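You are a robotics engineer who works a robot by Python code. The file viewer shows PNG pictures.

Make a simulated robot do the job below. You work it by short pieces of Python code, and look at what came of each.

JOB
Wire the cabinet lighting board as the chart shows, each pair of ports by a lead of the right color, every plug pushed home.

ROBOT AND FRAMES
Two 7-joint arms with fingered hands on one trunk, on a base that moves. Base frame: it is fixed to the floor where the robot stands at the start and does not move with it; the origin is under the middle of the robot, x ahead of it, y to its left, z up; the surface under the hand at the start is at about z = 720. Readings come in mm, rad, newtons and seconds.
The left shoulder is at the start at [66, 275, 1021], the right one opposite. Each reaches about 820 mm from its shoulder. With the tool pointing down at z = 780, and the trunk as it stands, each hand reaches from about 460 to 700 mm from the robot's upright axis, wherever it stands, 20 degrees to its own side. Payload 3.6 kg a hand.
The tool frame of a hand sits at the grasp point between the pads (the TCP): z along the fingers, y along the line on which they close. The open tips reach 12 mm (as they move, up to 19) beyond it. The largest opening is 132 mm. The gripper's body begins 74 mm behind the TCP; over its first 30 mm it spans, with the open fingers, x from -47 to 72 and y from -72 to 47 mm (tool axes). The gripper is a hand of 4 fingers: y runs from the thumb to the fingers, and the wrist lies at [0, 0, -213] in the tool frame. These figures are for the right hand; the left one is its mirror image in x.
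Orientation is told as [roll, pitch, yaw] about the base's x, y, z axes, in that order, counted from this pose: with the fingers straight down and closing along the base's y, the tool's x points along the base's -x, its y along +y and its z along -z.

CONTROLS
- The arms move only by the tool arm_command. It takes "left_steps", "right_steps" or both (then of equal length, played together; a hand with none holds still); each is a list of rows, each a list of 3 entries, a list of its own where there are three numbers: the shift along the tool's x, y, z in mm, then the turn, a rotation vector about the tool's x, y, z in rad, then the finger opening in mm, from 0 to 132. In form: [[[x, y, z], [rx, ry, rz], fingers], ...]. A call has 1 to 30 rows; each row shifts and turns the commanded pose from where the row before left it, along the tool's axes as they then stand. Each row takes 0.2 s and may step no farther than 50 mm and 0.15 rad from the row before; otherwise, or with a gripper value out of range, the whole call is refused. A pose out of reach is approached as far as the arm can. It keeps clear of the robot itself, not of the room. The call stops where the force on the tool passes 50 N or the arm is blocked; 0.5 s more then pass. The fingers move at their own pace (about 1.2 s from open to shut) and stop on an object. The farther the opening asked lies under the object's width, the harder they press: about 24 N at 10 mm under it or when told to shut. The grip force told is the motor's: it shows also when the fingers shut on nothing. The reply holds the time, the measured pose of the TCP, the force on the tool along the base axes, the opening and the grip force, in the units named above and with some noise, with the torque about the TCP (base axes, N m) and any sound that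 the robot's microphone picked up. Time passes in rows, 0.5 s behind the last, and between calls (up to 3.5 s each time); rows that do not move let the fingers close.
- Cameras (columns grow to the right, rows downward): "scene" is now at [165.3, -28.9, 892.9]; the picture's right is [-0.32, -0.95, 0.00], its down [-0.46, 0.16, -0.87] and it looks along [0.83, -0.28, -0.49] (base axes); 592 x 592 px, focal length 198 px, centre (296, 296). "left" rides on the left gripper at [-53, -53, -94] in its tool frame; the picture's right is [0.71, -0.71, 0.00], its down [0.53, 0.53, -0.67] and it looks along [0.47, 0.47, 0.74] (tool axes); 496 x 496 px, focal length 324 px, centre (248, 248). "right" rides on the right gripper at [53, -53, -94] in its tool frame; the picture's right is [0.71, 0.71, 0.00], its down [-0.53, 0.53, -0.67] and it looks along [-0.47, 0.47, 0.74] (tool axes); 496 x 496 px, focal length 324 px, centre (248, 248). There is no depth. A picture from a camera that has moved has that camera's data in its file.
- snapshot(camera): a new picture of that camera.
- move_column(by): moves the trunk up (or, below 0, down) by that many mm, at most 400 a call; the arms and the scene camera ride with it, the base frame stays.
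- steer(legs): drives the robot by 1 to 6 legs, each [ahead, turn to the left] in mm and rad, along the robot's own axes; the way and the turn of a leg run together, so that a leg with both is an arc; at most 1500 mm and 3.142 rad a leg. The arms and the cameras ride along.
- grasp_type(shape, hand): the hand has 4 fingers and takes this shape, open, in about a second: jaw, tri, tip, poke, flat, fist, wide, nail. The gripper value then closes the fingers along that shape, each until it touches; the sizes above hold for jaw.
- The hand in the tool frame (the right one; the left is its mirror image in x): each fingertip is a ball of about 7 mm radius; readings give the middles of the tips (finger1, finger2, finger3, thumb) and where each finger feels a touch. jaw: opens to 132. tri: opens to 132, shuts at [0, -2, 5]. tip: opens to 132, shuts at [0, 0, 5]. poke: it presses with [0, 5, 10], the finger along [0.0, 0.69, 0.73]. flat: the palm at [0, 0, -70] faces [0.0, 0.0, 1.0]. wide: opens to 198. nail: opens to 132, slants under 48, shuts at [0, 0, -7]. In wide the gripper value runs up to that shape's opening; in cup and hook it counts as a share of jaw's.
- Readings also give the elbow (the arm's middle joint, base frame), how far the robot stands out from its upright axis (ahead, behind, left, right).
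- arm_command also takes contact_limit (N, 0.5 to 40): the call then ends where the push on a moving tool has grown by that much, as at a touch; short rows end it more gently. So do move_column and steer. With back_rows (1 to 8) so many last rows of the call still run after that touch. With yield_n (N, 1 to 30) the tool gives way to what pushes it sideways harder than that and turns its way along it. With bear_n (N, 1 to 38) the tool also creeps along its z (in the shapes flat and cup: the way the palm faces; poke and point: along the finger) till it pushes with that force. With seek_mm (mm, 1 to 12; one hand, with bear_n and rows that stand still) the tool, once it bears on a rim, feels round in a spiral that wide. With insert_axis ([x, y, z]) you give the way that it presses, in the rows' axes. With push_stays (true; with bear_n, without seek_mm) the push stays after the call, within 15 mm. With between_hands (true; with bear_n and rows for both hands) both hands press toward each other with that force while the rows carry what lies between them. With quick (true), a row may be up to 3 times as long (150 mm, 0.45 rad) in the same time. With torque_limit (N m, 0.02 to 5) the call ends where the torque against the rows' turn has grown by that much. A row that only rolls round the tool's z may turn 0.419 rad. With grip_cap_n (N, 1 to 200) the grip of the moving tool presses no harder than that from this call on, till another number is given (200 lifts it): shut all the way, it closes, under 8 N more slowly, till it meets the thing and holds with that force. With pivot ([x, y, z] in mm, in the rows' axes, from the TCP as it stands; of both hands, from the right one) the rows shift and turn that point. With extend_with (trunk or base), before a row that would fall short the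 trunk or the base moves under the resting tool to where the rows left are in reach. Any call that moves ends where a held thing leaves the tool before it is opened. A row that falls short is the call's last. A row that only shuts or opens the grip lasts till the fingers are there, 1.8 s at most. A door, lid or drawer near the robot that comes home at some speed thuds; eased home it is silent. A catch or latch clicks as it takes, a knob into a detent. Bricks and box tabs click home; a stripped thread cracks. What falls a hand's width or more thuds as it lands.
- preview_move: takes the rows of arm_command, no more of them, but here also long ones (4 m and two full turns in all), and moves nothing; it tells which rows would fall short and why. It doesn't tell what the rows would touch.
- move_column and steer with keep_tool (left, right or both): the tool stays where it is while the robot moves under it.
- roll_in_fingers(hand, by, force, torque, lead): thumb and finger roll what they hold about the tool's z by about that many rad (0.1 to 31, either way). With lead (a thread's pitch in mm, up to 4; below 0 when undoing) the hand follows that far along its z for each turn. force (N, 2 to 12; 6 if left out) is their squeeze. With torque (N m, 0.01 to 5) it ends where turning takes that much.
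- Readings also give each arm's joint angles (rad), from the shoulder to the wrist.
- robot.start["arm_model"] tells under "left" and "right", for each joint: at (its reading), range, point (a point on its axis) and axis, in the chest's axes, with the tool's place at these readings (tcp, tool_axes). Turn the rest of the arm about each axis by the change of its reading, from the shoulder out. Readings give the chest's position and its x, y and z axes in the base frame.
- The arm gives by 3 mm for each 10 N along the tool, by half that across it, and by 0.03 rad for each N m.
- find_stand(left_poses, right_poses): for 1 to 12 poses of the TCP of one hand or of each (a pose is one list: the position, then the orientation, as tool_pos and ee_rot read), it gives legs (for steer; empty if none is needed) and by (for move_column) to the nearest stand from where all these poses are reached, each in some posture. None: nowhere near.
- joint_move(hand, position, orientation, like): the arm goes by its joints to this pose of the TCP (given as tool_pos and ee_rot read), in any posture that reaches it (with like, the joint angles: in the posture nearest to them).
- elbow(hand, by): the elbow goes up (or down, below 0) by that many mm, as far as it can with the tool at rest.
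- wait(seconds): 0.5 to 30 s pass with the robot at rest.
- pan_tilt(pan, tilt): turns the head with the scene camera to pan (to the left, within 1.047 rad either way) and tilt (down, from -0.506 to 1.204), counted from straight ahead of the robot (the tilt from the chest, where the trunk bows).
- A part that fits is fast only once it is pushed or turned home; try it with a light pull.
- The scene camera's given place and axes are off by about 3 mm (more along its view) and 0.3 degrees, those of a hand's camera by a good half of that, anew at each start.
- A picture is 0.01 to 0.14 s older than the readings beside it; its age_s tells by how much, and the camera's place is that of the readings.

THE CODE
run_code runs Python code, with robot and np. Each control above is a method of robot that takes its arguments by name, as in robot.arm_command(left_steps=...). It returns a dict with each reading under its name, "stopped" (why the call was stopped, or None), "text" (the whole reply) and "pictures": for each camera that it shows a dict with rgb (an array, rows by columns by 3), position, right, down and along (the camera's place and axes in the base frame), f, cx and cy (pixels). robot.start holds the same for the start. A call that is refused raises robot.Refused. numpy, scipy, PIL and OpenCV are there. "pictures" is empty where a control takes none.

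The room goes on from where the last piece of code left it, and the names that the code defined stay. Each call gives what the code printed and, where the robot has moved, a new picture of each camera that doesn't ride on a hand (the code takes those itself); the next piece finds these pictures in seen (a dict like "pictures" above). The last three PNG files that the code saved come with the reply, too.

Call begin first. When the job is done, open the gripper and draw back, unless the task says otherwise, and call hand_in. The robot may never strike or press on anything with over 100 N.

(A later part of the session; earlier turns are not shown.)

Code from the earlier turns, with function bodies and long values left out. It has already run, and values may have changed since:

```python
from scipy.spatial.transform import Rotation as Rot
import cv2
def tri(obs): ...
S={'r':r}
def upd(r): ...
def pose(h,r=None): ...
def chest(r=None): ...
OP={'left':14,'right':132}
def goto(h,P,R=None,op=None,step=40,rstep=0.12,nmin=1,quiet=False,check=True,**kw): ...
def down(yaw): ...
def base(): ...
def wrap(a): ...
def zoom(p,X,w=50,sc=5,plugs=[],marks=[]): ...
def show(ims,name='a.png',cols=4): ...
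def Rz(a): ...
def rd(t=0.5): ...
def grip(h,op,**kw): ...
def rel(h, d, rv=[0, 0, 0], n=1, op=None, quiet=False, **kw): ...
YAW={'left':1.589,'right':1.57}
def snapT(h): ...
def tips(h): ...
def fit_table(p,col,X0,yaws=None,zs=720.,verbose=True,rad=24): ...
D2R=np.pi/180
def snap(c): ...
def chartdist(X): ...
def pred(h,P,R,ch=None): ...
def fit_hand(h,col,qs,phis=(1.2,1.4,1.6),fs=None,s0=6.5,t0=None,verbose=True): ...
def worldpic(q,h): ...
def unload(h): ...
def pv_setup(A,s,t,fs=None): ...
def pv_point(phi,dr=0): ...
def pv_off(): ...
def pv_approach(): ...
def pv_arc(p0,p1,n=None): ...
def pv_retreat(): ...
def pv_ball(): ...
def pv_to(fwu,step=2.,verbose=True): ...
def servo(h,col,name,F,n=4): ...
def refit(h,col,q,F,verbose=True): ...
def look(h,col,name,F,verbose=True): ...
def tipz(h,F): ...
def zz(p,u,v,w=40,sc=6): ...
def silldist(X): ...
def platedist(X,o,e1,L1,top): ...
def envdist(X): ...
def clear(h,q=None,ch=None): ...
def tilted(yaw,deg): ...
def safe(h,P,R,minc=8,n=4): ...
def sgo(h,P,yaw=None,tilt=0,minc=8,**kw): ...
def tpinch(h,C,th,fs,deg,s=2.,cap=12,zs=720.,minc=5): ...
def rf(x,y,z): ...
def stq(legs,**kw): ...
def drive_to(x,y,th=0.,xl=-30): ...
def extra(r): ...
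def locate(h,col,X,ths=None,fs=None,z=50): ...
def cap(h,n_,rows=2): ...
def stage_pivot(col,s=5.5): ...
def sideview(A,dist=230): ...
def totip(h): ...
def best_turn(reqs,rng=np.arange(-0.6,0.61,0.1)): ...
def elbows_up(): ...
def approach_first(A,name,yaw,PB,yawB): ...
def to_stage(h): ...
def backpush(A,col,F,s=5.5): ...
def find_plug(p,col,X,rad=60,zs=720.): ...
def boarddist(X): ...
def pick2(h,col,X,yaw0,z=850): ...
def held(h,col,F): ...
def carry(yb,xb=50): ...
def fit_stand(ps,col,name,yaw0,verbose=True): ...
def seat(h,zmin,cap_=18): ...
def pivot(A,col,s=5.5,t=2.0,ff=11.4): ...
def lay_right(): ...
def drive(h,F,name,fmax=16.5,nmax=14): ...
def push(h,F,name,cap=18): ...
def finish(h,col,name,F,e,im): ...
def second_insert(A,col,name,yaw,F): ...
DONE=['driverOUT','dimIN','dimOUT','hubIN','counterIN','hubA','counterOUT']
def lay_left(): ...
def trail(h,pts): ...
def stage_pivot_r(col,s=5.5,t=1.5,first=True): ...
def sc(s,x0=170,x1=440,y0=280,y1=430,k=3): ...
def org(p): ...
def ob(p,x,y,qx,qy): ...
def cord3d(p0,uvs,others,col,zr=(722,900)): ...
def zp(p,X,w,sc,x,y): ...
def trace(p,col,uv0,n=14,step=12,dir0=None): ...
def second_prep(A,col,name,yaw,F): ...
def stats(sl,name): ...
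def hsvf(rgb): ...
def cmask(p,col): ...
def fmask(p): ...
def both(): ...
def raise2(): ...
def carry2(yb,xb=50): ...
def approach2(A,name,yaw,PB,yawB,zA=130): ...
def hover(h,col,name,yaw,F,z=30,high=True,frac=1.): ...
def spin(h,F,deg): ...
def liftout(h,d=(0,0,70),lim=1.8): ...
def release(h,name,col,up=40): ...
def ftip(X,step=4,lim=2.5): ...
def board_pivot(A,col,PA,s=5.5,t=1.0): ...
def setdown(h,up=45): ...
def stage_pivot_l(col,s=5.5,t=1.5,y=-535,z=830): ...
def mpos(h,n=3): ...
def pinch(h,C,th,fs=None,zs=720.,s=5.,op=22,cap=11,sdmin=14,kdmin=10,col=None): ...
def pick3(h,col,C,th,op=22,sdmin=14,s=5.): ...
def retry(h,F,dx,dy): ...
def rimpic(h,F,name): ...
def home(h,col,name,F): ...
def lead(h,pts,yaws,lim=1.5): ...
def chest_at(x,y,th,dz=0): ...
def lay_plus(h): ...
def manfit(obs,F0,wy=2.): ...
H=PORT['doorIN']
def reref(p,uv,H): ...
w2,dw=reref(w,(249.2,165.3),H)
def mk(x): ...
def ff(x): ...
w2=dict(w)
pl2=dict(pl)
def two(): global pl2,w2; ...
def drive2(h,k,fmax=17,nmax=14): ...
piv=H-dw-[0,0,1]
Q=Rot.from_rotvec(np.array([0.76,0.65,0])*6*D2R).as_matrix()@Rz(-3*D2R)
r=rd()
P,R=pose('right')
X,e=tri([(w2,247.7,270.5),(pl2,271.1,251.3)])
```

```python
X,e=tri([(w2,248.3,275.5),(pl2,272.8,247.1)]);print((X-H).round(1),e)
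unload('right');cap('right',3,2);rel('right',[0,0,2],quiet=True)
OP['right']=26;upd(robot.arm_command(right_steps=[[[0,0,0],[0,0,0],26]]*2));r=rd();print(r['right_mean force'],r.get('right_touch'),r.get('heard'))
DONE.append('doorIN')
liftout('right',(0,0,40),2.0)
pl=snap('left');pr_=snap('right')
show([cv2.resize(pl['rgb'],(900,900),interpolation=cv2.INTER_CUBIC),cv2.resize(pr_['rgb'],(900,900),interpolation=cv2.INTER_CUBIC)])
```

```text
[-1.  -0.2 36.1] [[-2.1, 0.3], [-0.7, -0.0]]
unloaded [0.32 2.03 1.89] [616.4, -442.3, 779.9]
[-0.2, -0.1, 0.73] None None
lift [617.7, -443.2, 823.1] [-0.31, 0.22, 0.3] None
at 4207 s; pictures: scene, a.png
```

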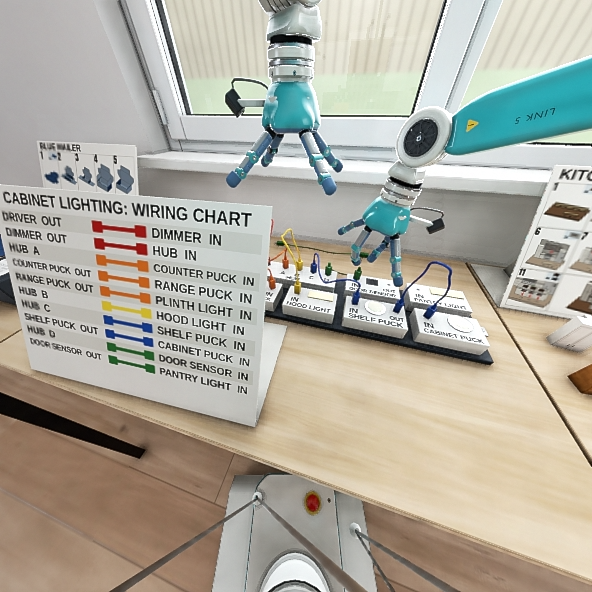

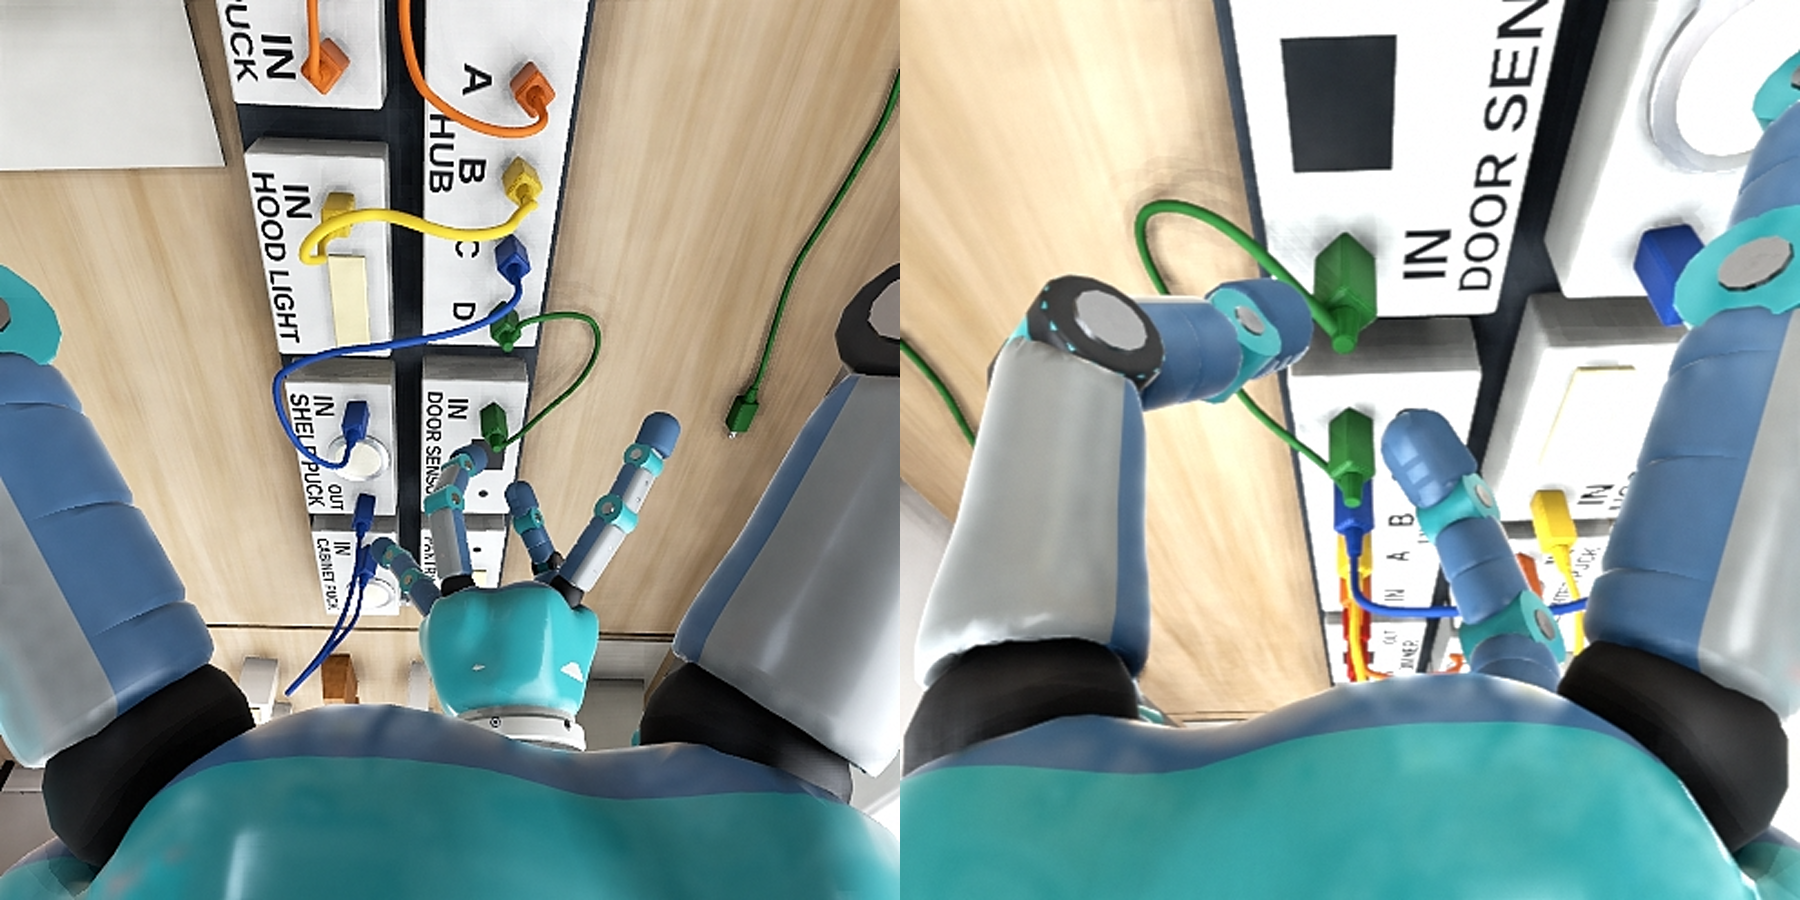

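```python
liftout('right',(8,0,80),1.8)
sgo('right',[620,-450,1000],50*D2R,step=20)
for bx,by,bt in [(60,-330,0.55),(60,-290,0.55),(60,-330,0.62)]:
  ch=chest_at(bx,by,bt,30)
  for yw in (90,80,70):
    print((bx,by,bt),yw,[pred('right',[801,-464,733],tilted(yw*D2R,t),ch) for t in (11,14,17,20)])
```

```text
lift [624.6, -442.6, 901.3] [0.25, 0.23, -0.05] None   
right [619.0, -450.5, 1000.3] pred (115, 'fing') now (139, 'fing')
(60, -330, 0.55) 90 [((-3, 'cam'), 0.0, 0.52), ((3, 'cam'), 0.0, 0.66), ((9, 'cam'), 0.0, 0.76), ((15, 'cam'), 0.0, 0.84)]
(60, -330, 0.55) 80 [((3, 'hand'), 0.0, 0.52), ((12, 'hand'), 0.0, 0.66), ((20, 'cam'), 0.0, 0.76), ((26, 'cam'), 0.0, 0.84)]
(60, -330, 0.55) 70 [((3, 'hand'), 0.0, 0.52), ((12, 'hand'), 0.0, 0.66), ((21, 'hand'), 0.0, 0.76), ((25, 'fing'), 0.0, 0.84)]
(60, -290, 0.55) 90 [((-3, 'cam'), 0.0, 0.6), ((3, 'cam'), 0.0, 0.72), ((9, 'cam'), 0.0, 0.81), ((15, 'cam'), 0.0, 0.89)]
(60, -290, 0.55) 80 [((3, 'hand'), 0.0, 0.6), ((12, 'hand'), 0.0, 0.72), ((20, 'cam'), 0.0, 0.81), ((26, 'cam'), 0.0, 0.89)]
(60, -290, 0.55) 70 [((3, 'hand'), 0.0, 0.6), ((12, 'hand'), 0.0, 0.72), ((21, 'hand'), 0.0, 0.81), ((25, 'fing'), 0.0, 0.89)]
(60, -330, 0.62) 90 [((-3, 'cam'), 0.0, 0.74), ((3, 'cam'), 0.0, 0.84), ((9, 'cam'), 0.0, 0.91), ((15, 'cam'), 0.0, 0.98)]
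(60, -330, 0.62) 80 [((3, 'hand'), 0.0, 0.74), ((12, 'hand'), 0.0, 0.84), ((20, 'cam'), 0.0, 0.91), ((26, 'cam'), 0.0, 0.98)]
(60, -330, 0.62) 70 [((3, 'hand'), 0.0, 0.74), ((12, 'hand'), 0.0, 0.84), ((21, 'hand'), 0.0, 0.91), ((25, 'fing'), 0.0, 0.98)]
at 4212 s; pictures: scene
```

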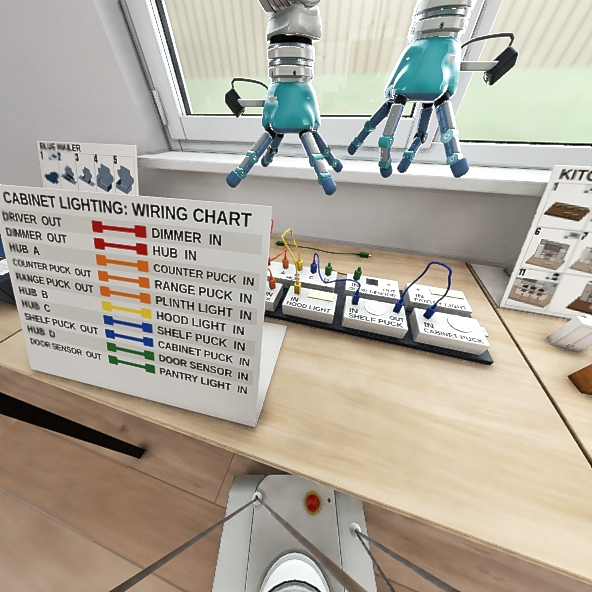

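```python
sgo('left',[560,-250,1120],135*D2R,step=25)
sgo('right',rf(500,-140,1100),55*D2R,step=25)
upd(robot.move_column(by=float(1206-chest()[0][2])))
sgo('left',rf(450,260,1220),110*D2R+base()[2],step=25)
sgo('left',rf(330,330,1270),90*D2R+base()[2],step=25)
elbows_up()
drive_to(60,-335,0.58)
print(clear('left'),clear('right'),np.degrees(YAW['right']),[pred('right',[801,-464,733],tilted(80*D2R,t)) for t in (14,16)])
```

```text
left [557.9, -255.7, 1123.0] pred (75, 'fing') now (155, 'fing')
right [574.8, -439.9, 1100.7] pred (161, 'fing') now (197, 'fing')
left [432.1, -59.6, 1222.5] pred (186, 'fing') now (249, 'fing')
left [300.1, -23.0, 1267.8] pred (255, 'fing') now (291, 'fing')
elbows [99.1, 142.5, 1355.0] [459.3, -705.6, 1302.2]
base [  70.3   -312.4      0.587]
(350, 'fing') (163, 'fing') 75.51188906568343 [((12, 'hand'), 0.0, 0.87), ((18, 'cam'), 0.0, 0.92)]
at 4239 s; pictures: scene
```

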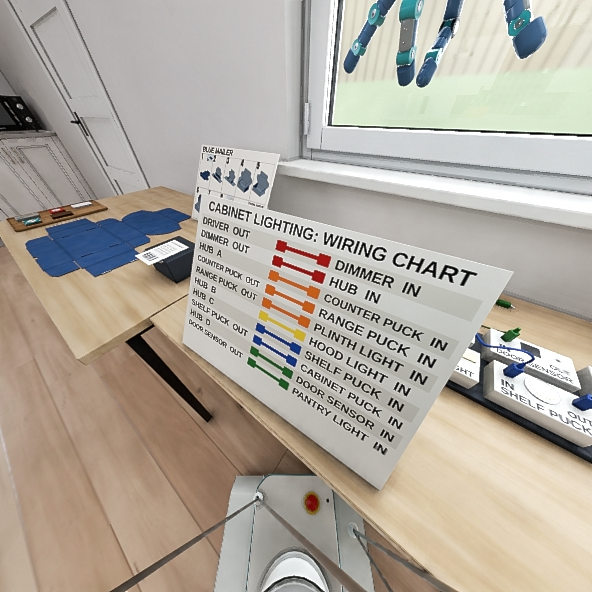

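```python
sgo('right',[700,-480,1060],80*D2R,8,step=25)
sgo('right',[748,-490,960],80*D2R,15,step=20)
sgo('right',[750,-490,860],80*D2R,15,step=15,contact_limit=3)
sgo('right',[756,-480,785],80*D2R,15,step=12,contact_limit=3)
sgo('right',[788,-458,768],80*D2R,15.5,step=8,contact_limit=3);rd()
p=snap('right');X=find_plug(p,'green',[801,-466,726],rad=25);C,th=fit_table(p,'green',X)
show([p['rgb'],zoom(p,C,45,5,[(C,Rz(th))])])
```

```text
right [699.7, -483.8, 1060.7] pred (129, 'fing') now (132, 'fing')
right [748.6, -487.5, 960.2] pred (37, 'fing') now (38, 'fing')
right [750.4, -491.9, 857.6] pred (24, 'cam') now (25, 'cam')
right [755.2, -478.6, 787.5] pred (16, 'cam') now (20, 'cam')
right [788.2, -457.7, 767.7] pred (14, 'cam') now (14, 'cam')
green at 800.3 -465.5 dir -92.2 score 120/187
at 4255 s; pictures: scene, a.png
```

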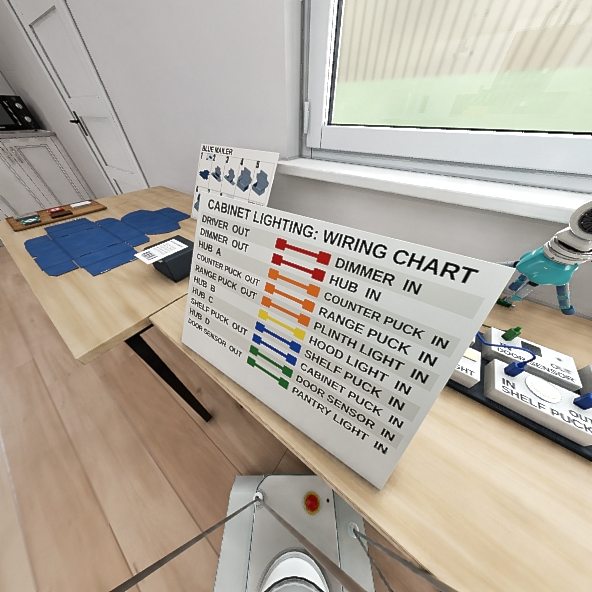

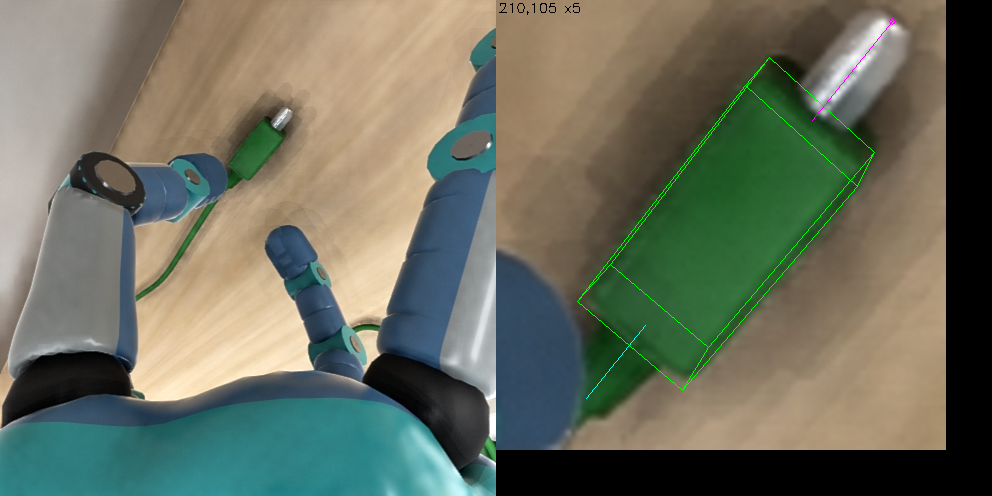

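```python
tpinch('right',C,-100*D2R,1,15,s=1.5,cap=8)
r=rel('right',[-4,0,10],n=4,contact_limit=3,quiet=True);cap('right',12)
r=rel('right',[-30,0,12],n=6,contact_limit=3,quiet=True);r=rd();print(r['right_opening'],r['right_mean force'],clear('right'))
p,q=snapT('right');F=fit_hand('right','green',q,phis=(-0.2,0,0.2),s0=2,t0=-1)
show([p['rgb'],zoom(q,[0,0,5],55,4,[(F['C'],F['R'])])])
```

```text
right [799.1, -464.8, 750.3] pred (12, 'hand') now (13, 'hand')
right pos [800.7, -464.0, 736.3] rot [-0.259, 0.007, 1.398] F [-0.1, -0.7, 1.6] op 22.5 gf 0.1 elb [541.5, -580.7, 1111.8] stop stopped in row 11 (right hand): the force on the tool changed by as much as was asked; the commanded pose now lies on the row's line, as far along as the tool got
down [800.7, -464.0, 736.3] [None, [-1.7, 17.1, 12.9], None, None] (14, 'hand')
right pos [799.7, -464.0, 735.4] rot [-0.259, 0.006, 1.4] F [0.2, 0.2, 0.4] op 15.7 gf 0.1 elb [544.0, -579.0, 1108.9] stop None
  tips [[96.1, -0.4, -9.2], [0.0, 13.3, 5.0], [-92.2, 0.7, -6.4], [0.2, -15.3, 4.7]] None
right pos [800.0, -463.5, 735.5] rot [-0.259, 0.006, 1.4] F [-0.7, -1.2, 3.2] op 15.6 gf 0.1 elb [544.3, -580.6, 1105.1] stop stopped in row 3 (right hand): the force on the tool changed by as much as was asked; the commanded pose now lies on the row's line, as far along as the tool got
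down [800.0, -463.5, 735.5] [None, [-2.5, 11.8, 11.3], None, None] [-0.7, -1.2, 3.2]
right pos [800.2, -462.9, 734.6] rot [-0.259, 0.006, 1.4] F [-0.6, -0.1, 1.7] op 11.8 gf 7.5 elb [546.9, -578.7, 1106.5] stop None
  tips [[81.8, 0.2, 0.5], [-0.3, 10.8, 4.3], [-81.2, 0.6, 1.6], [-0.7, -11.4, 5.5]] [None, [-0.1, 7.2, 4.8], None, [-0.2, -7.5, 4.1]]
12.0 [0.35, -0.2, 0.01] (32, 'cam')
right phi 7.2 s 2.4 w 0.6 t 3.5 roll -11.7 skew -1.4 score 84/220 mid [-0.1 -0.1  4.2] axis [ 0.992 -0.025  0.125] tip [24.7  0.6 10.6]
at 4270 s; pictures: scene, a.png
```

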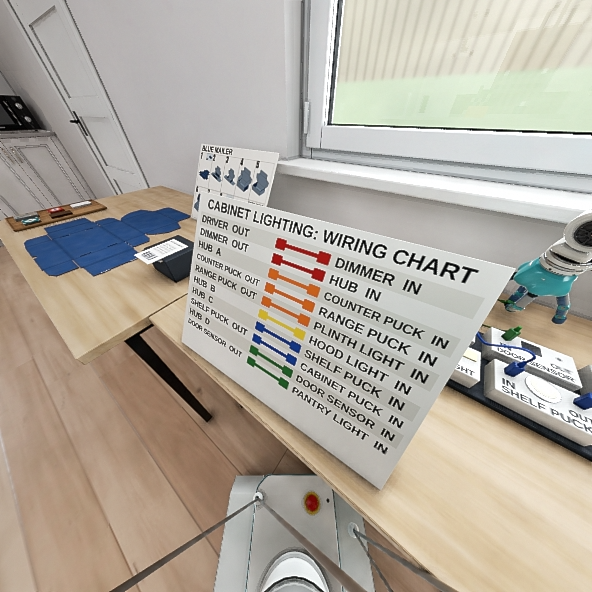

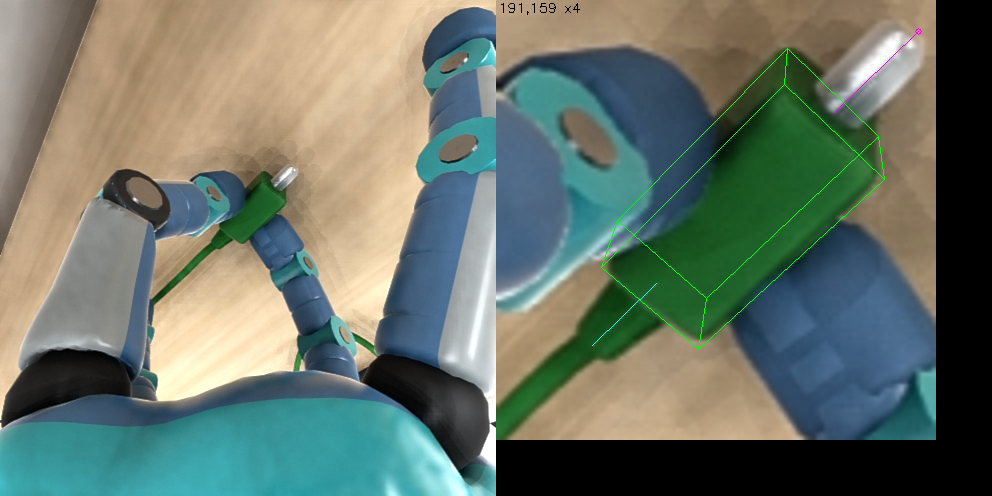

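```python
sgo('right',[756,-465,748],84*D2R,12,step=5,contact_limit=3)
r=goto('right',[756,-465,734.5],step=2,contact_limit=2.5,quiet=True)
grip('right',26,n=3);rel('right',[-4,0,20],n=3,quiet=True)
sgo('right',[750,-460,772],86*D2R,4,step=8,contact_limit=3);rd()
p=snap('right');X=find_plug(p,'green',[757,-467,726],rad=25);C,th=fit_table(p,'green',X);im=zoom(p,C,55,4,[(C,Rz(th))])
assert abs(wrap(th+1.57))<0.4
tpinch('right',C,th,1,3,s=2.5,cap=12)
r=rel('right',[-6,0,25],n=5,contact_limit=3,quiet=True);r=rd();print(r['right_opening'],r['right_mean force'],clear('right'))
p,q=snapT('right');F=fit_hand('right','green',q,phis=(-0.2,0,0.2),s0=2.5,t0=-1)
show([im,p['rgb'],zoom(q,[0,0,5],55,4,[(F['C'],F['R'])])])
```

```text
right [755.5, -466.5, 747.1] pred (35, 'cam') now (40, 'cam')
right pos [759.0, -464.4, 736.6] rot [-0.209, -0.024, 1.464] F [-0.2, -0.5, 0.5] op 26.2 gf 0.1 elb [540.3, -615.5, 1122.1] stop None
  tips [[93.0, 0.6, -7.1], [-0.2, 19.4, 5.0], [-95.3, -0.8, -8.8], [-0.4, -18.8, 5.3]] None
right [751.3, -459.1, 771.3] pred (20, 'cam') now (20, 'cam')
green at 759.4 -467.7 dir -91.7 score 81/138
right [758.1, -465.8, 750.1] pred (18, 'hand') now (19, 'hand')
right pos [758.8, -464.2, 731.9] rot [-0.053, 0.001, 1.544] F [-0.1, 0.3, 1.6] op 24.7 gf 0.0 elb [542.6, -591.2, 1109.4] stop stopped in row 9 (right hand): the force on the tool changed by as much as was asked; the commanded pose now lies on the row's line, as far along as the tool got
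down [758.8, -464.2, 731.9] [None, [-1.4, 16.8, 12.4], None, None] (19, 'hand')
right pos [759.2, -464.7, 732.9] rot [-0.053, 0.002, 1.544] F [-1.1, -0.2, 0.7] op 17.9 gf 6.5 elb [538.6, -589.5, 1108.0] stop None
  tips [[84.9, 0.2, 0.2], [-0.3, 11.1, 1.7], [-80.8, -0.1, 2.5], [0.1, -11.5, 2.7]] [None, [-0.1, 5.8, 3.1], None, [-0.3, -6.6, 3.3]]
right pos [759.4, -464.7, 732.6] rot [-0.053, 0.002, 1.544] F [1.0, 0.7, 0.9] op 14.0 gf 2.3 elb [538.6, -589.5, 1108.0] stop stopped in row 3 (right hand): the force on the tool changed by as much as was asked; the commanded pose now lies on the row's line, as far along as the tool got
down [759.4, -464.7, 732.6] [None, [-0.7, 5.4, 4.1], None, [0.8, -7.7, 4.2]] [1.0, 0.7, 0.9]
right pos [759.6, -464.7, 732.1] rot [-0.053, 0.002, 1.544] F [-0.6, -0.1, 0.2] op 13.4 gf 12.1 elb [540.6, -587.2, 1107.0] stop None
  tips [[77.8, 0.8, 2.8], [0.1, 11.2, 3.9], [-79.1, 0.2, 1.2], [-0.3, -10.9, 3.2]] [None, [0.1, 7.3, 3.9], None, [0.4, -5.8, 3.7]]
13.4 [-0.08, 0.18, -0.12] (24, 'hand')
right phi 3.8 s 1.6 w 0.5 t 2.3 roll -5.6 skew 2.7 score 87/215 mid [-0.1  0.1  3.6] axis [0.997 0.047 0.067] tip [24.3  2.1  7.4]
at 4290 s; pictures: scene, a.png
```

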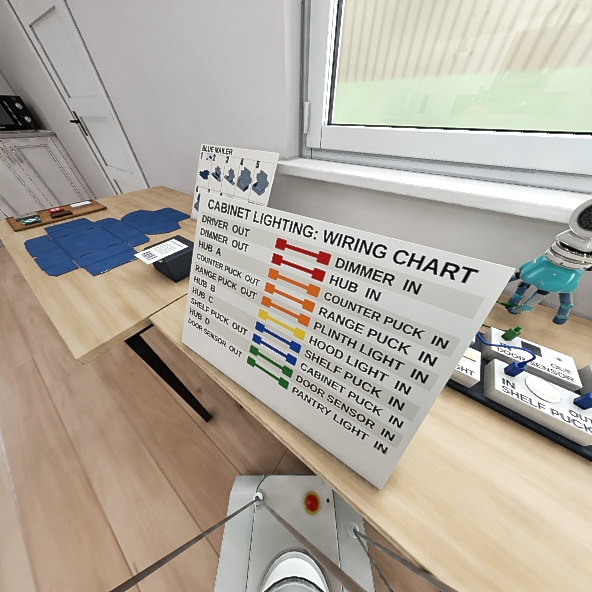

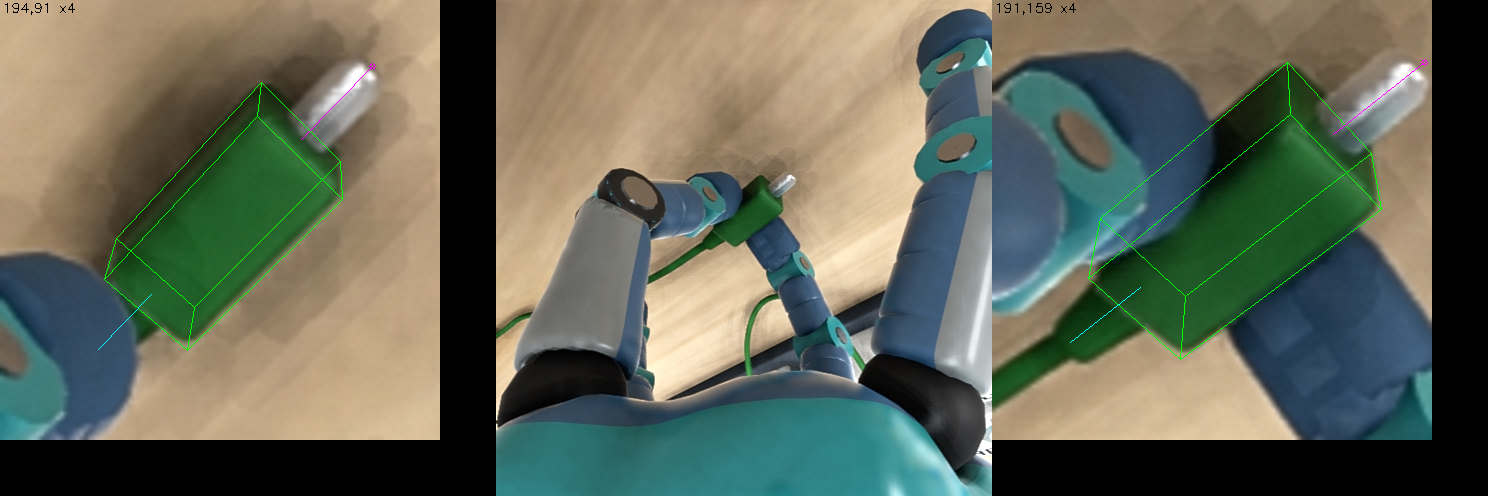

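```python
sgo('right',[735,-465,785],88*D2R,8,step=8,contact_limit=3)
sgo('right',[732,-455,870],85*D2R,9,step=8,contact_limit=3)
sgo('right',[738,-440,950],85*D2R,7,step=6)
sgo('right',[738,-440,1000],85*D2R,3,step=5);rd(1)
sgo('right',[735,-440,1060],85*D2R,0,step=6)
rd(1);p=snap('right')
upd(robot.move_column(by=170.));r=rd(1);print(r['right_opening'],r['right_tool_pos'],r['right_mean force'])
upd(robot.pan_tilt(pan=-0.7,tilt=0.3))
show([p['rgb'],snap('right')['rgb']])
```

```text
right [734.4, -465.0, 785.4] pred (20, 'cam') now (20, 'cam')
right [733.6, -457.3, 866.8] pred (17, 'cam') now (27, 'cam')
right [737.1, -437.0, 951.0] pred (37, 'cam') now (58, 'fing')
right [736.7, -443.7, 1002.2] pred (59, 'fing') now (71, 'fing')
right [734.3, -437.1, 1058.5] pred (79, 'fing') now (112, 'fing')
13.4 [735.3, -437.7, 1228.9] [-0.21, 0.16, -0.12]
at 4313 s; pictures: scene, a.png
```

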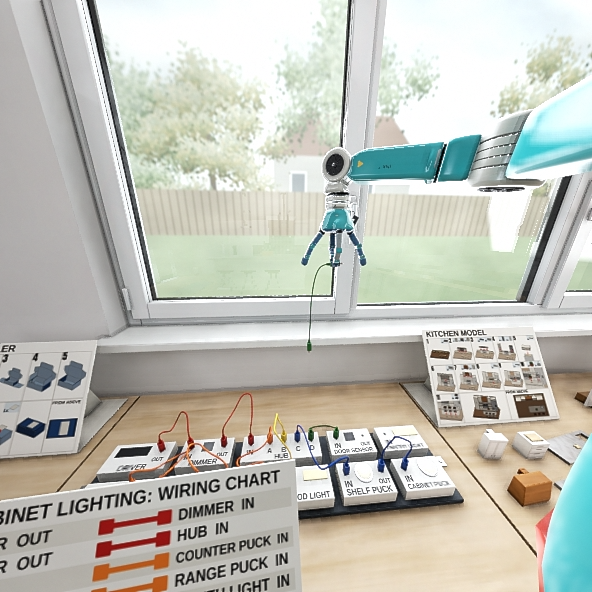

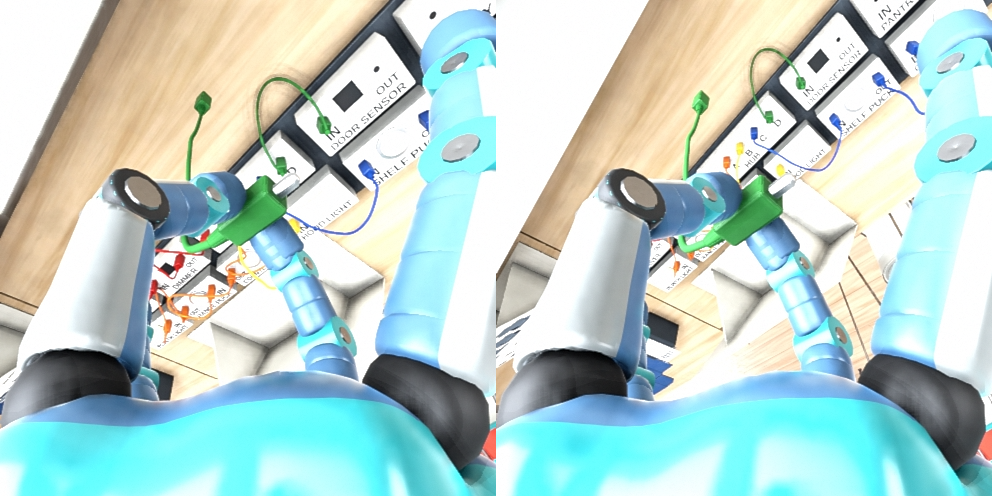

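```python
upd(robot.pan_tilt(pan=0,tilt=0.75))
sgo('right',[690,-420,1315],None,step=15)
sgo('right',rf(450,-140,1315),None,step=15)
to_stage('right')
sgo('right',[340,-485,1030],90*D2R,step=8);r=rd(3);print(r['right_opening'])
s=snap('scene');pr_=snap('right');show([sc(s,150,450,150,450,2),pr_['rgb']])
```

```text
right [692.4, -419.7, 1318.0] pred (150, 'cam') now (184, 'cam')
right [518.7, -178.1, 1309.7] pred (227, 'cam') now (319, 'fing')
base [ -26.3   -566.5      0.013]
left [295.7, -214.9, 1279.5] pred (302, 'fing') now (303, 'fing')
right [345.3, -512.6, 1228.0] pred (272, 'fing') now (270, 'fing')
right [340.6, -486.7, 1028.8] pred (126, 'fing') now (128, 'fing')
13.2
at 4358 s; pictures: scene, a.png
```

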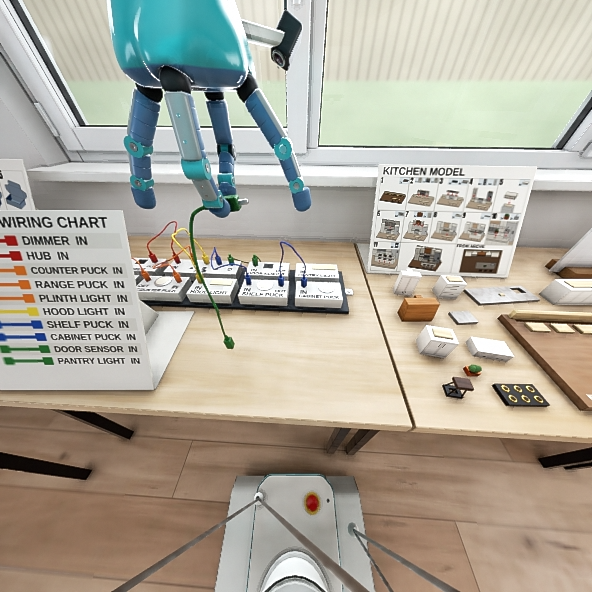

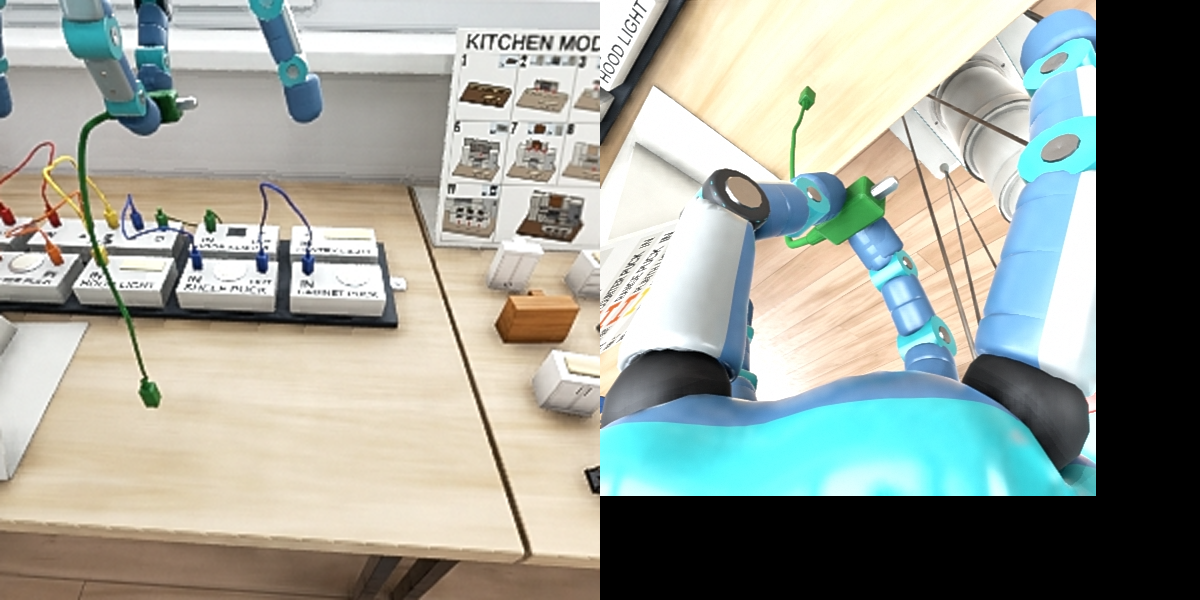

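```python
X,e=tri([(s,229.5,343),(pr_,207,98)]);print(X,e)
drop=pose('right')[0][2]-(X[2]-23);print('pin tip below TCP',drop)
z0=720+drop
dy=-412-X[1];y0=pose('right')[0][1]+dy;print(y0,z0)
sgo('right',[340,y0,z0+14],step=5);rd(2)
trail('right',[[340,y0-45,z0-12],[340,y0-85,z0-35],[340,-610,z0-85],[340,-668,850],[340,-703,785]]);rd()
s=snap('scene');show([sc(s,150,450,250,450,4)]);print(S['r']['right_opening'])
```

```text
[ 345.356 -431.016  768.975] [[-0.2, -0.0], [0.2, -0.3]]
pin tip below TCP 282.4246717190257
-467.5842012607568 1002.4246717190257
right [341.1, -465.7, 1017.5] pred (109, 'fing') now (109, 'fing')
right pos [339.3, -706.5, 783.1] rot [-0.001, 0.006, 1.571] F [-0.1, 0.3, -0.4] op 13.3 gf 12.2 elb [298.9, -954.1, 1139.2] stop None
13.3
at 4373 s; pictures: scene, a.png
```

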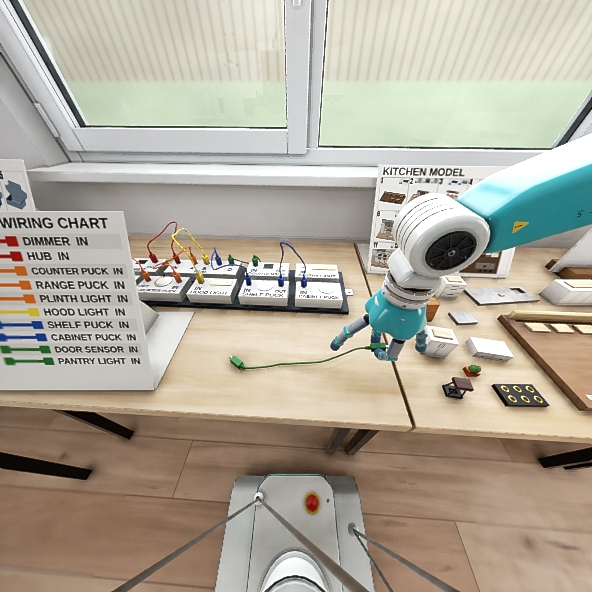

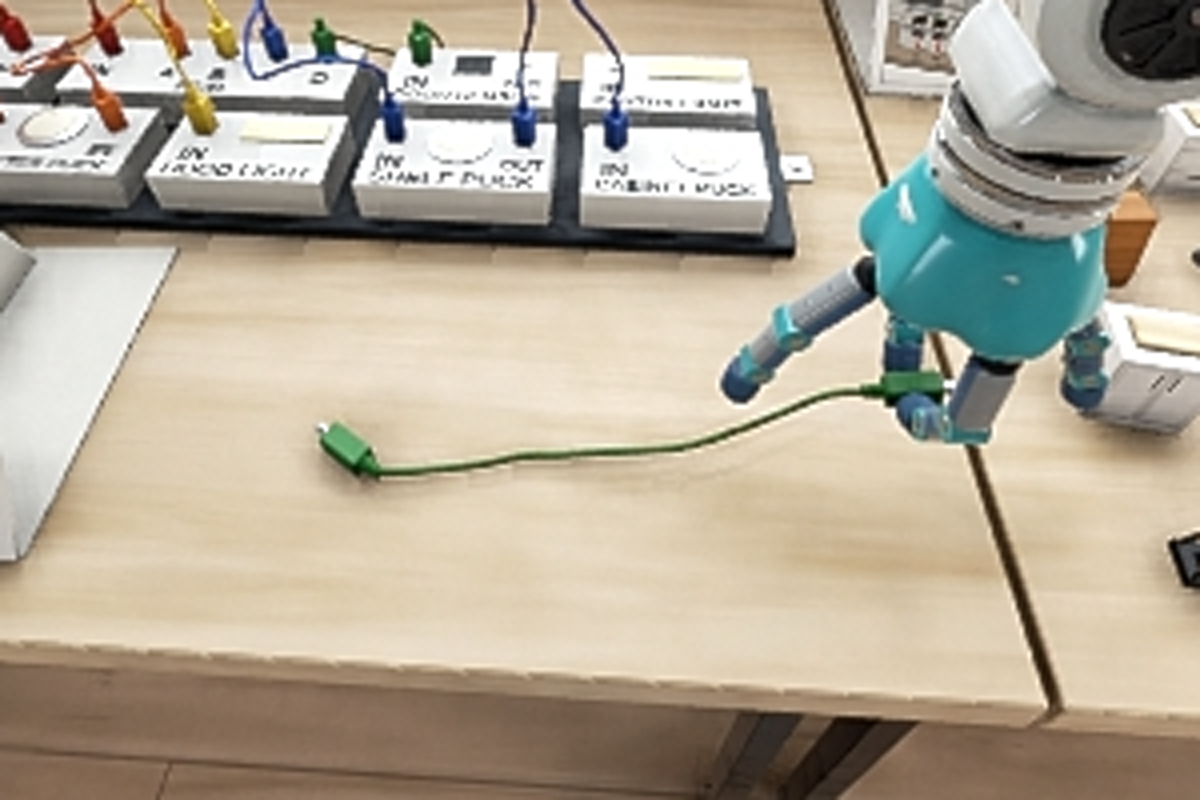

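```python
sgo('right',[352,-728,785],60*D2R,step=6)
sgo('right',[355,-724,752],60*D2R,step=6,contact_limit=2.5)
setdown('right')
sgo('right',[335,-720,900],60*D2R,step=20)
sgo('right',[290,-740,1080],60*D2R,step=25)
s=snap('scene');X=find_plug(s,'green',[335,-452,726],rad=40);print(X)
sgo('left',[320,-440,1060],90*D2R,step=25)
C,th,im0=pick2('left','green',X+[0,-8,0],80*D2R);print(pred('left',np.r_[C[:2],733],down(th)))
show([im0,sc(s,150,450,280,450,3)])
```

```text
right [349.5, -728.1, 786.3] pred (263, 'fing') now (266, 'fing')
right [357.5, -722.2, 752.3] pred (251, 'hand') now (251, 'hand')
right [333.9, -718.6, 897.9] pred (267, 'fing') now (316, 'fing')
right [291.4, -741.9, 1079.1] pred (322, 'fing') now (364, 'fing')
[ 335.65  -461.228  726.   ]
left [320.1, -438.6, 1061.2] pred (113, 'fing') now (133, 'fing')
left [326.3, -475.9, 846.1] pred (60, 'fing') now (60, 'fing')
found [ 339.28  -459.915  726.   ]
green at 339.2 -459.7 dir 93.6 score 119/166
((54, 'fing'), 0.0, 1.59)
at 4395 s; pictures: scene, a.png
```

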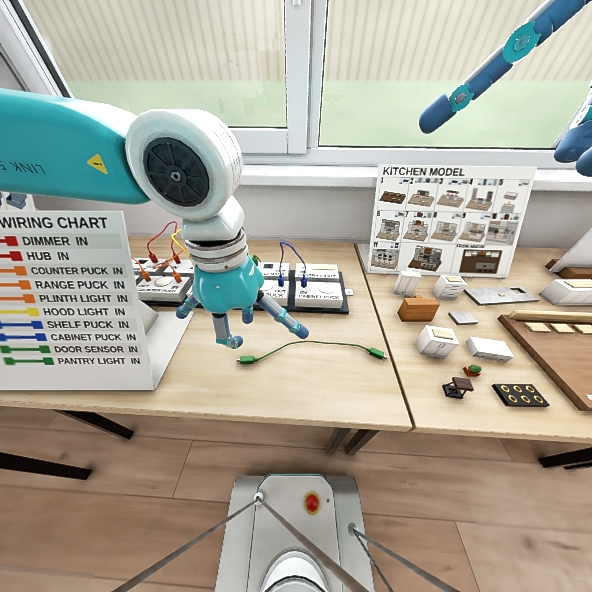

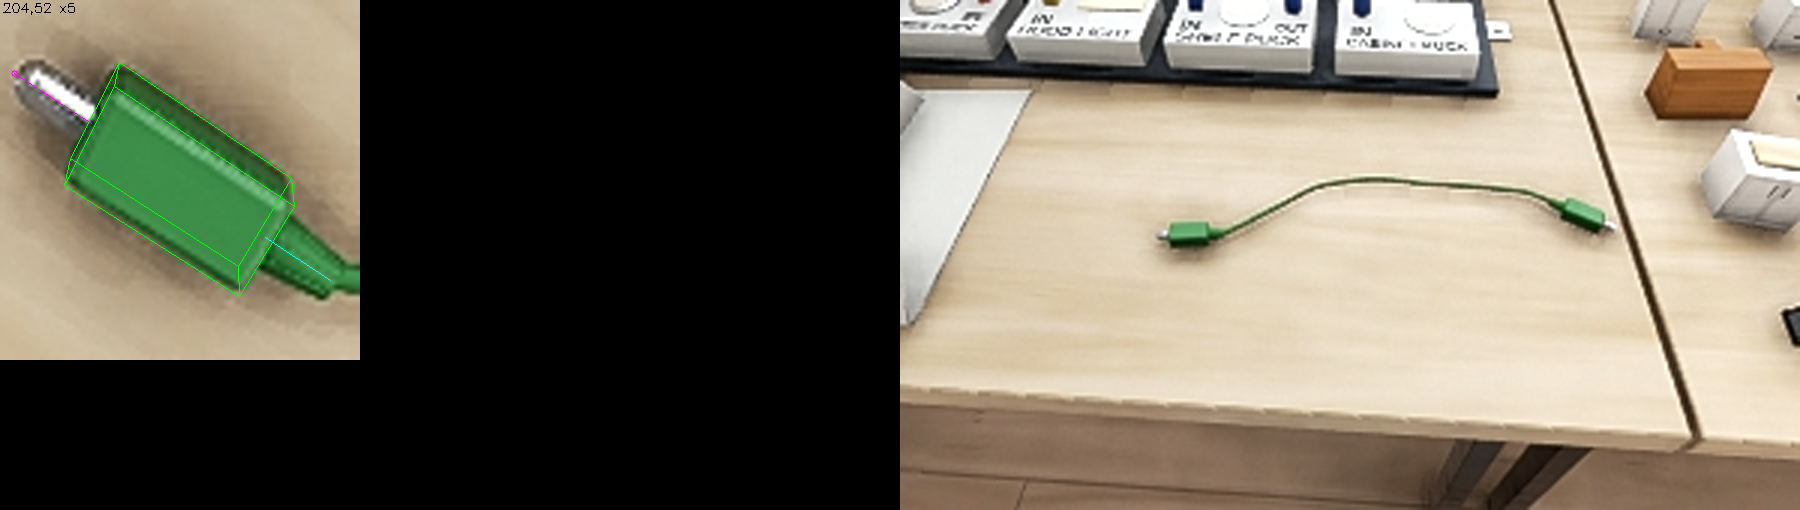

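```python
Fl,ims=pick3('left','green',C,th,s=5.)
sgo('left',[350,-475,825],110*D2R,step=10)
Fl,ims2=stage_pivot_l('green',Fl['x'][1],1.0,y=-518,z=850)
s=snap('scene');show(ims+ims2+[sc(s,150,450,250,450,2)],'a.png',3)
```

```text
left [339.8, -463.2, 845.8] pred (50, 'fing') now (49, 'fing')
left [337.7, -465.6, 774.4] pred (47, 'fing') now (49, 'fing')
green at 340.4 -460.3 dir 93.2 score 113/133
left pos [339.0, -466.6, 732.6] rot [0.004, -0.006, 1.633] F [0.0, -0.3, 2.1] op 21.1 gf 0.0 elb [259.1, -208.0, 1042.9] stop stopped in row 4 (left hand): the force on the tool changed by as much as was asked; the commanded pose now lies on the row's line, as far along as the tool got
down [339.0, -466.6, 732.6] target [ 340.7 -465.3] [None, [1.7, 16.0, 13.2], None, [1.0, -19.2, 12.7]]
left pos [339.3, -464.6, 733.1] rot [0.004, -0.006, 1.633] F [-0.6, -0.5, 3.8] op 7.5 gf 2.7 elb [262.3, -206.2, 1044.4] stop None
  tips [[-92.5, -0.6, -6.0], [-0.3, 10.3, 5.6], [92.7, 0.1, -5.3], [0.0, -11.2, 5.4]] [None, [0.2, 7.7, 8.8], None, [0.0, -8.2, 7.3]]
left phi 3.7 s 5.5 w 0.3 t 0.4 roll -2.8 skew 2.2 score 85/220 mid [-0.2 -0.4  5.5] axis [-0.997  0.038  0.065] tip [-28.6   1.    7. ]
 tip z 727.7 Fz 3.1
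 tip z 727.7 Fz 5.3
left pos [339.6, -464.7, 732.9] rot [0.004, -0.006, 1.633] F [0.4, 0.6, 4.3] op 6.9 gf 11.1 elb [257.8, -209.8, 1044.6] stop None
  tips [[-84.5, 0.0, 0.0], [0.2, 10.8, 4.4], [82.4, -0.6, 1.0], [-0.3, -10.2, 5.7]] [None, [0.2, 6.0, 6.9], None, [0.0, -6.7, 5.8]]
left phi 4.0 s 5.7 w 0.2 t -1.0 roll 1.0 skew 2.0 score 98/218 mid [-0.   0.3  5.1] axis [-0.997  0.035  0.069] tip [-28.5   1.5   8. ]
left [349.2, -475.1, 827.7] pred (65, 'cam') now (66, 'cam')
left [362.5, -495.5, 859.0] pred (67, 'cam') now (94, 'fore')
left [363.9, -517.0, 849.7] pred (94, 'fore') now (95, 'fore')
right [271.0, -712.4, 1080.0] pred (352, 'fing') now (353, 'fing')
right [258.3, -683.7, 930.2] pred (302, 'fing') now (302, 'fing')
start ball [13.7  0.2 17.1] clear (95, 'fore') (196, 'fing')
end ball [ 12.7  -0.1 -12. ] op 5.7
left phi 72.3 s 5.6 w -0.1 t -3.7 roll -1.6 skew -2.2 score 72/216 mid [-0.4 -0.4  4.3] axis [-0.304 -0.038  0.952] tip [-5.5 -1.6 32.7]
end ball [ 10.3  -2.1 -11.4] op 6.1
left phi 86.4 s 11.8 w 0.1 t -5.1 roll 0.6 skew 2.7 score 69/206 mid [0.2 0.4 4.1] axis [-0.063  0.047  0.997] tip [ 3.2  2.2 39.1]
at 4448 s; pictures: scene, b.png, a.png
```

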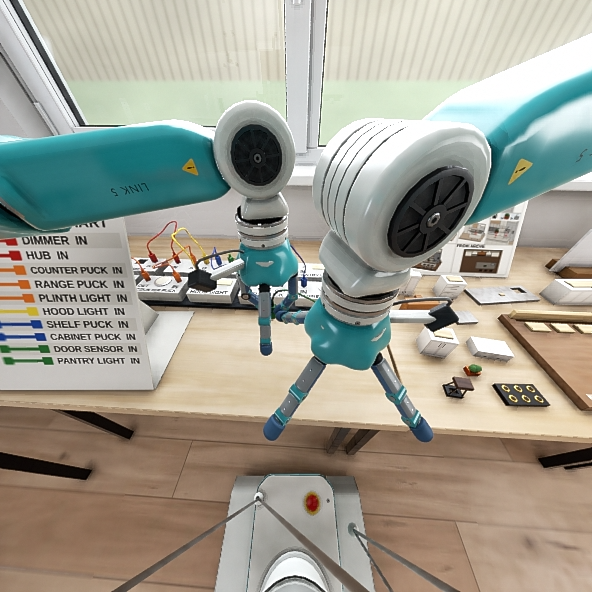

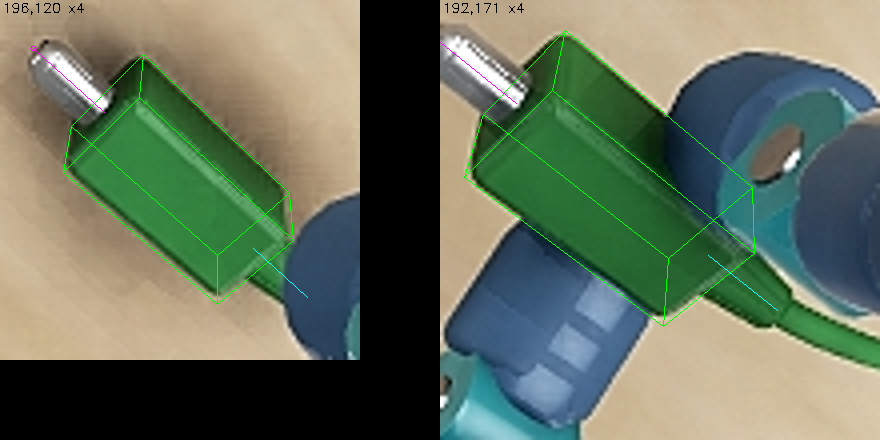

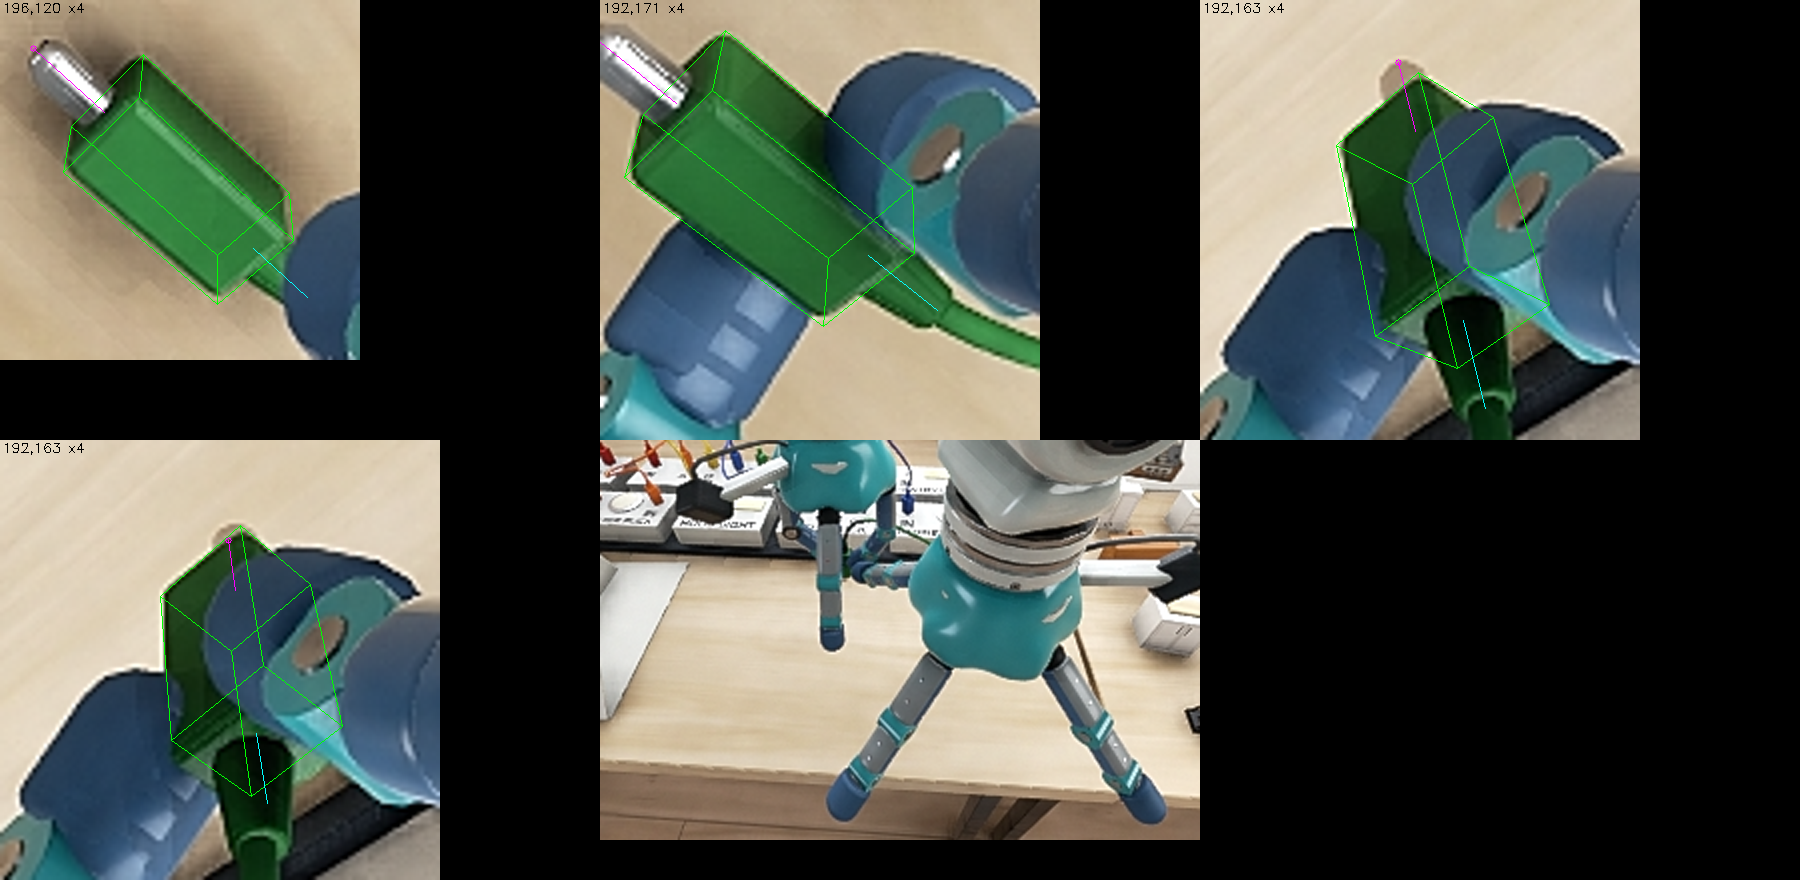

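```python
sgo('right',pose('right')[0]+[-5,-70,30],None,step=15);rd()
qs=sideview('left',200)
p,q=snapT('left')
show([zoom(qs,[0,0,10],45,8),zoom(q,[0,0,10],60,6),qs['rgb'],p['rgb']],'a.png',2);print(S['r']['left_opening'],S['r']['left_touch'])
```

```text
right [257.3, -681.0, 871.7] pred (232, 'fing') now (287, 'fing')
6.1 [None, [-0.2, 5.4, 4.1], None, [0.1, -6.5, 4.3]]
at 4453 s; pictures: scene, a.png
```

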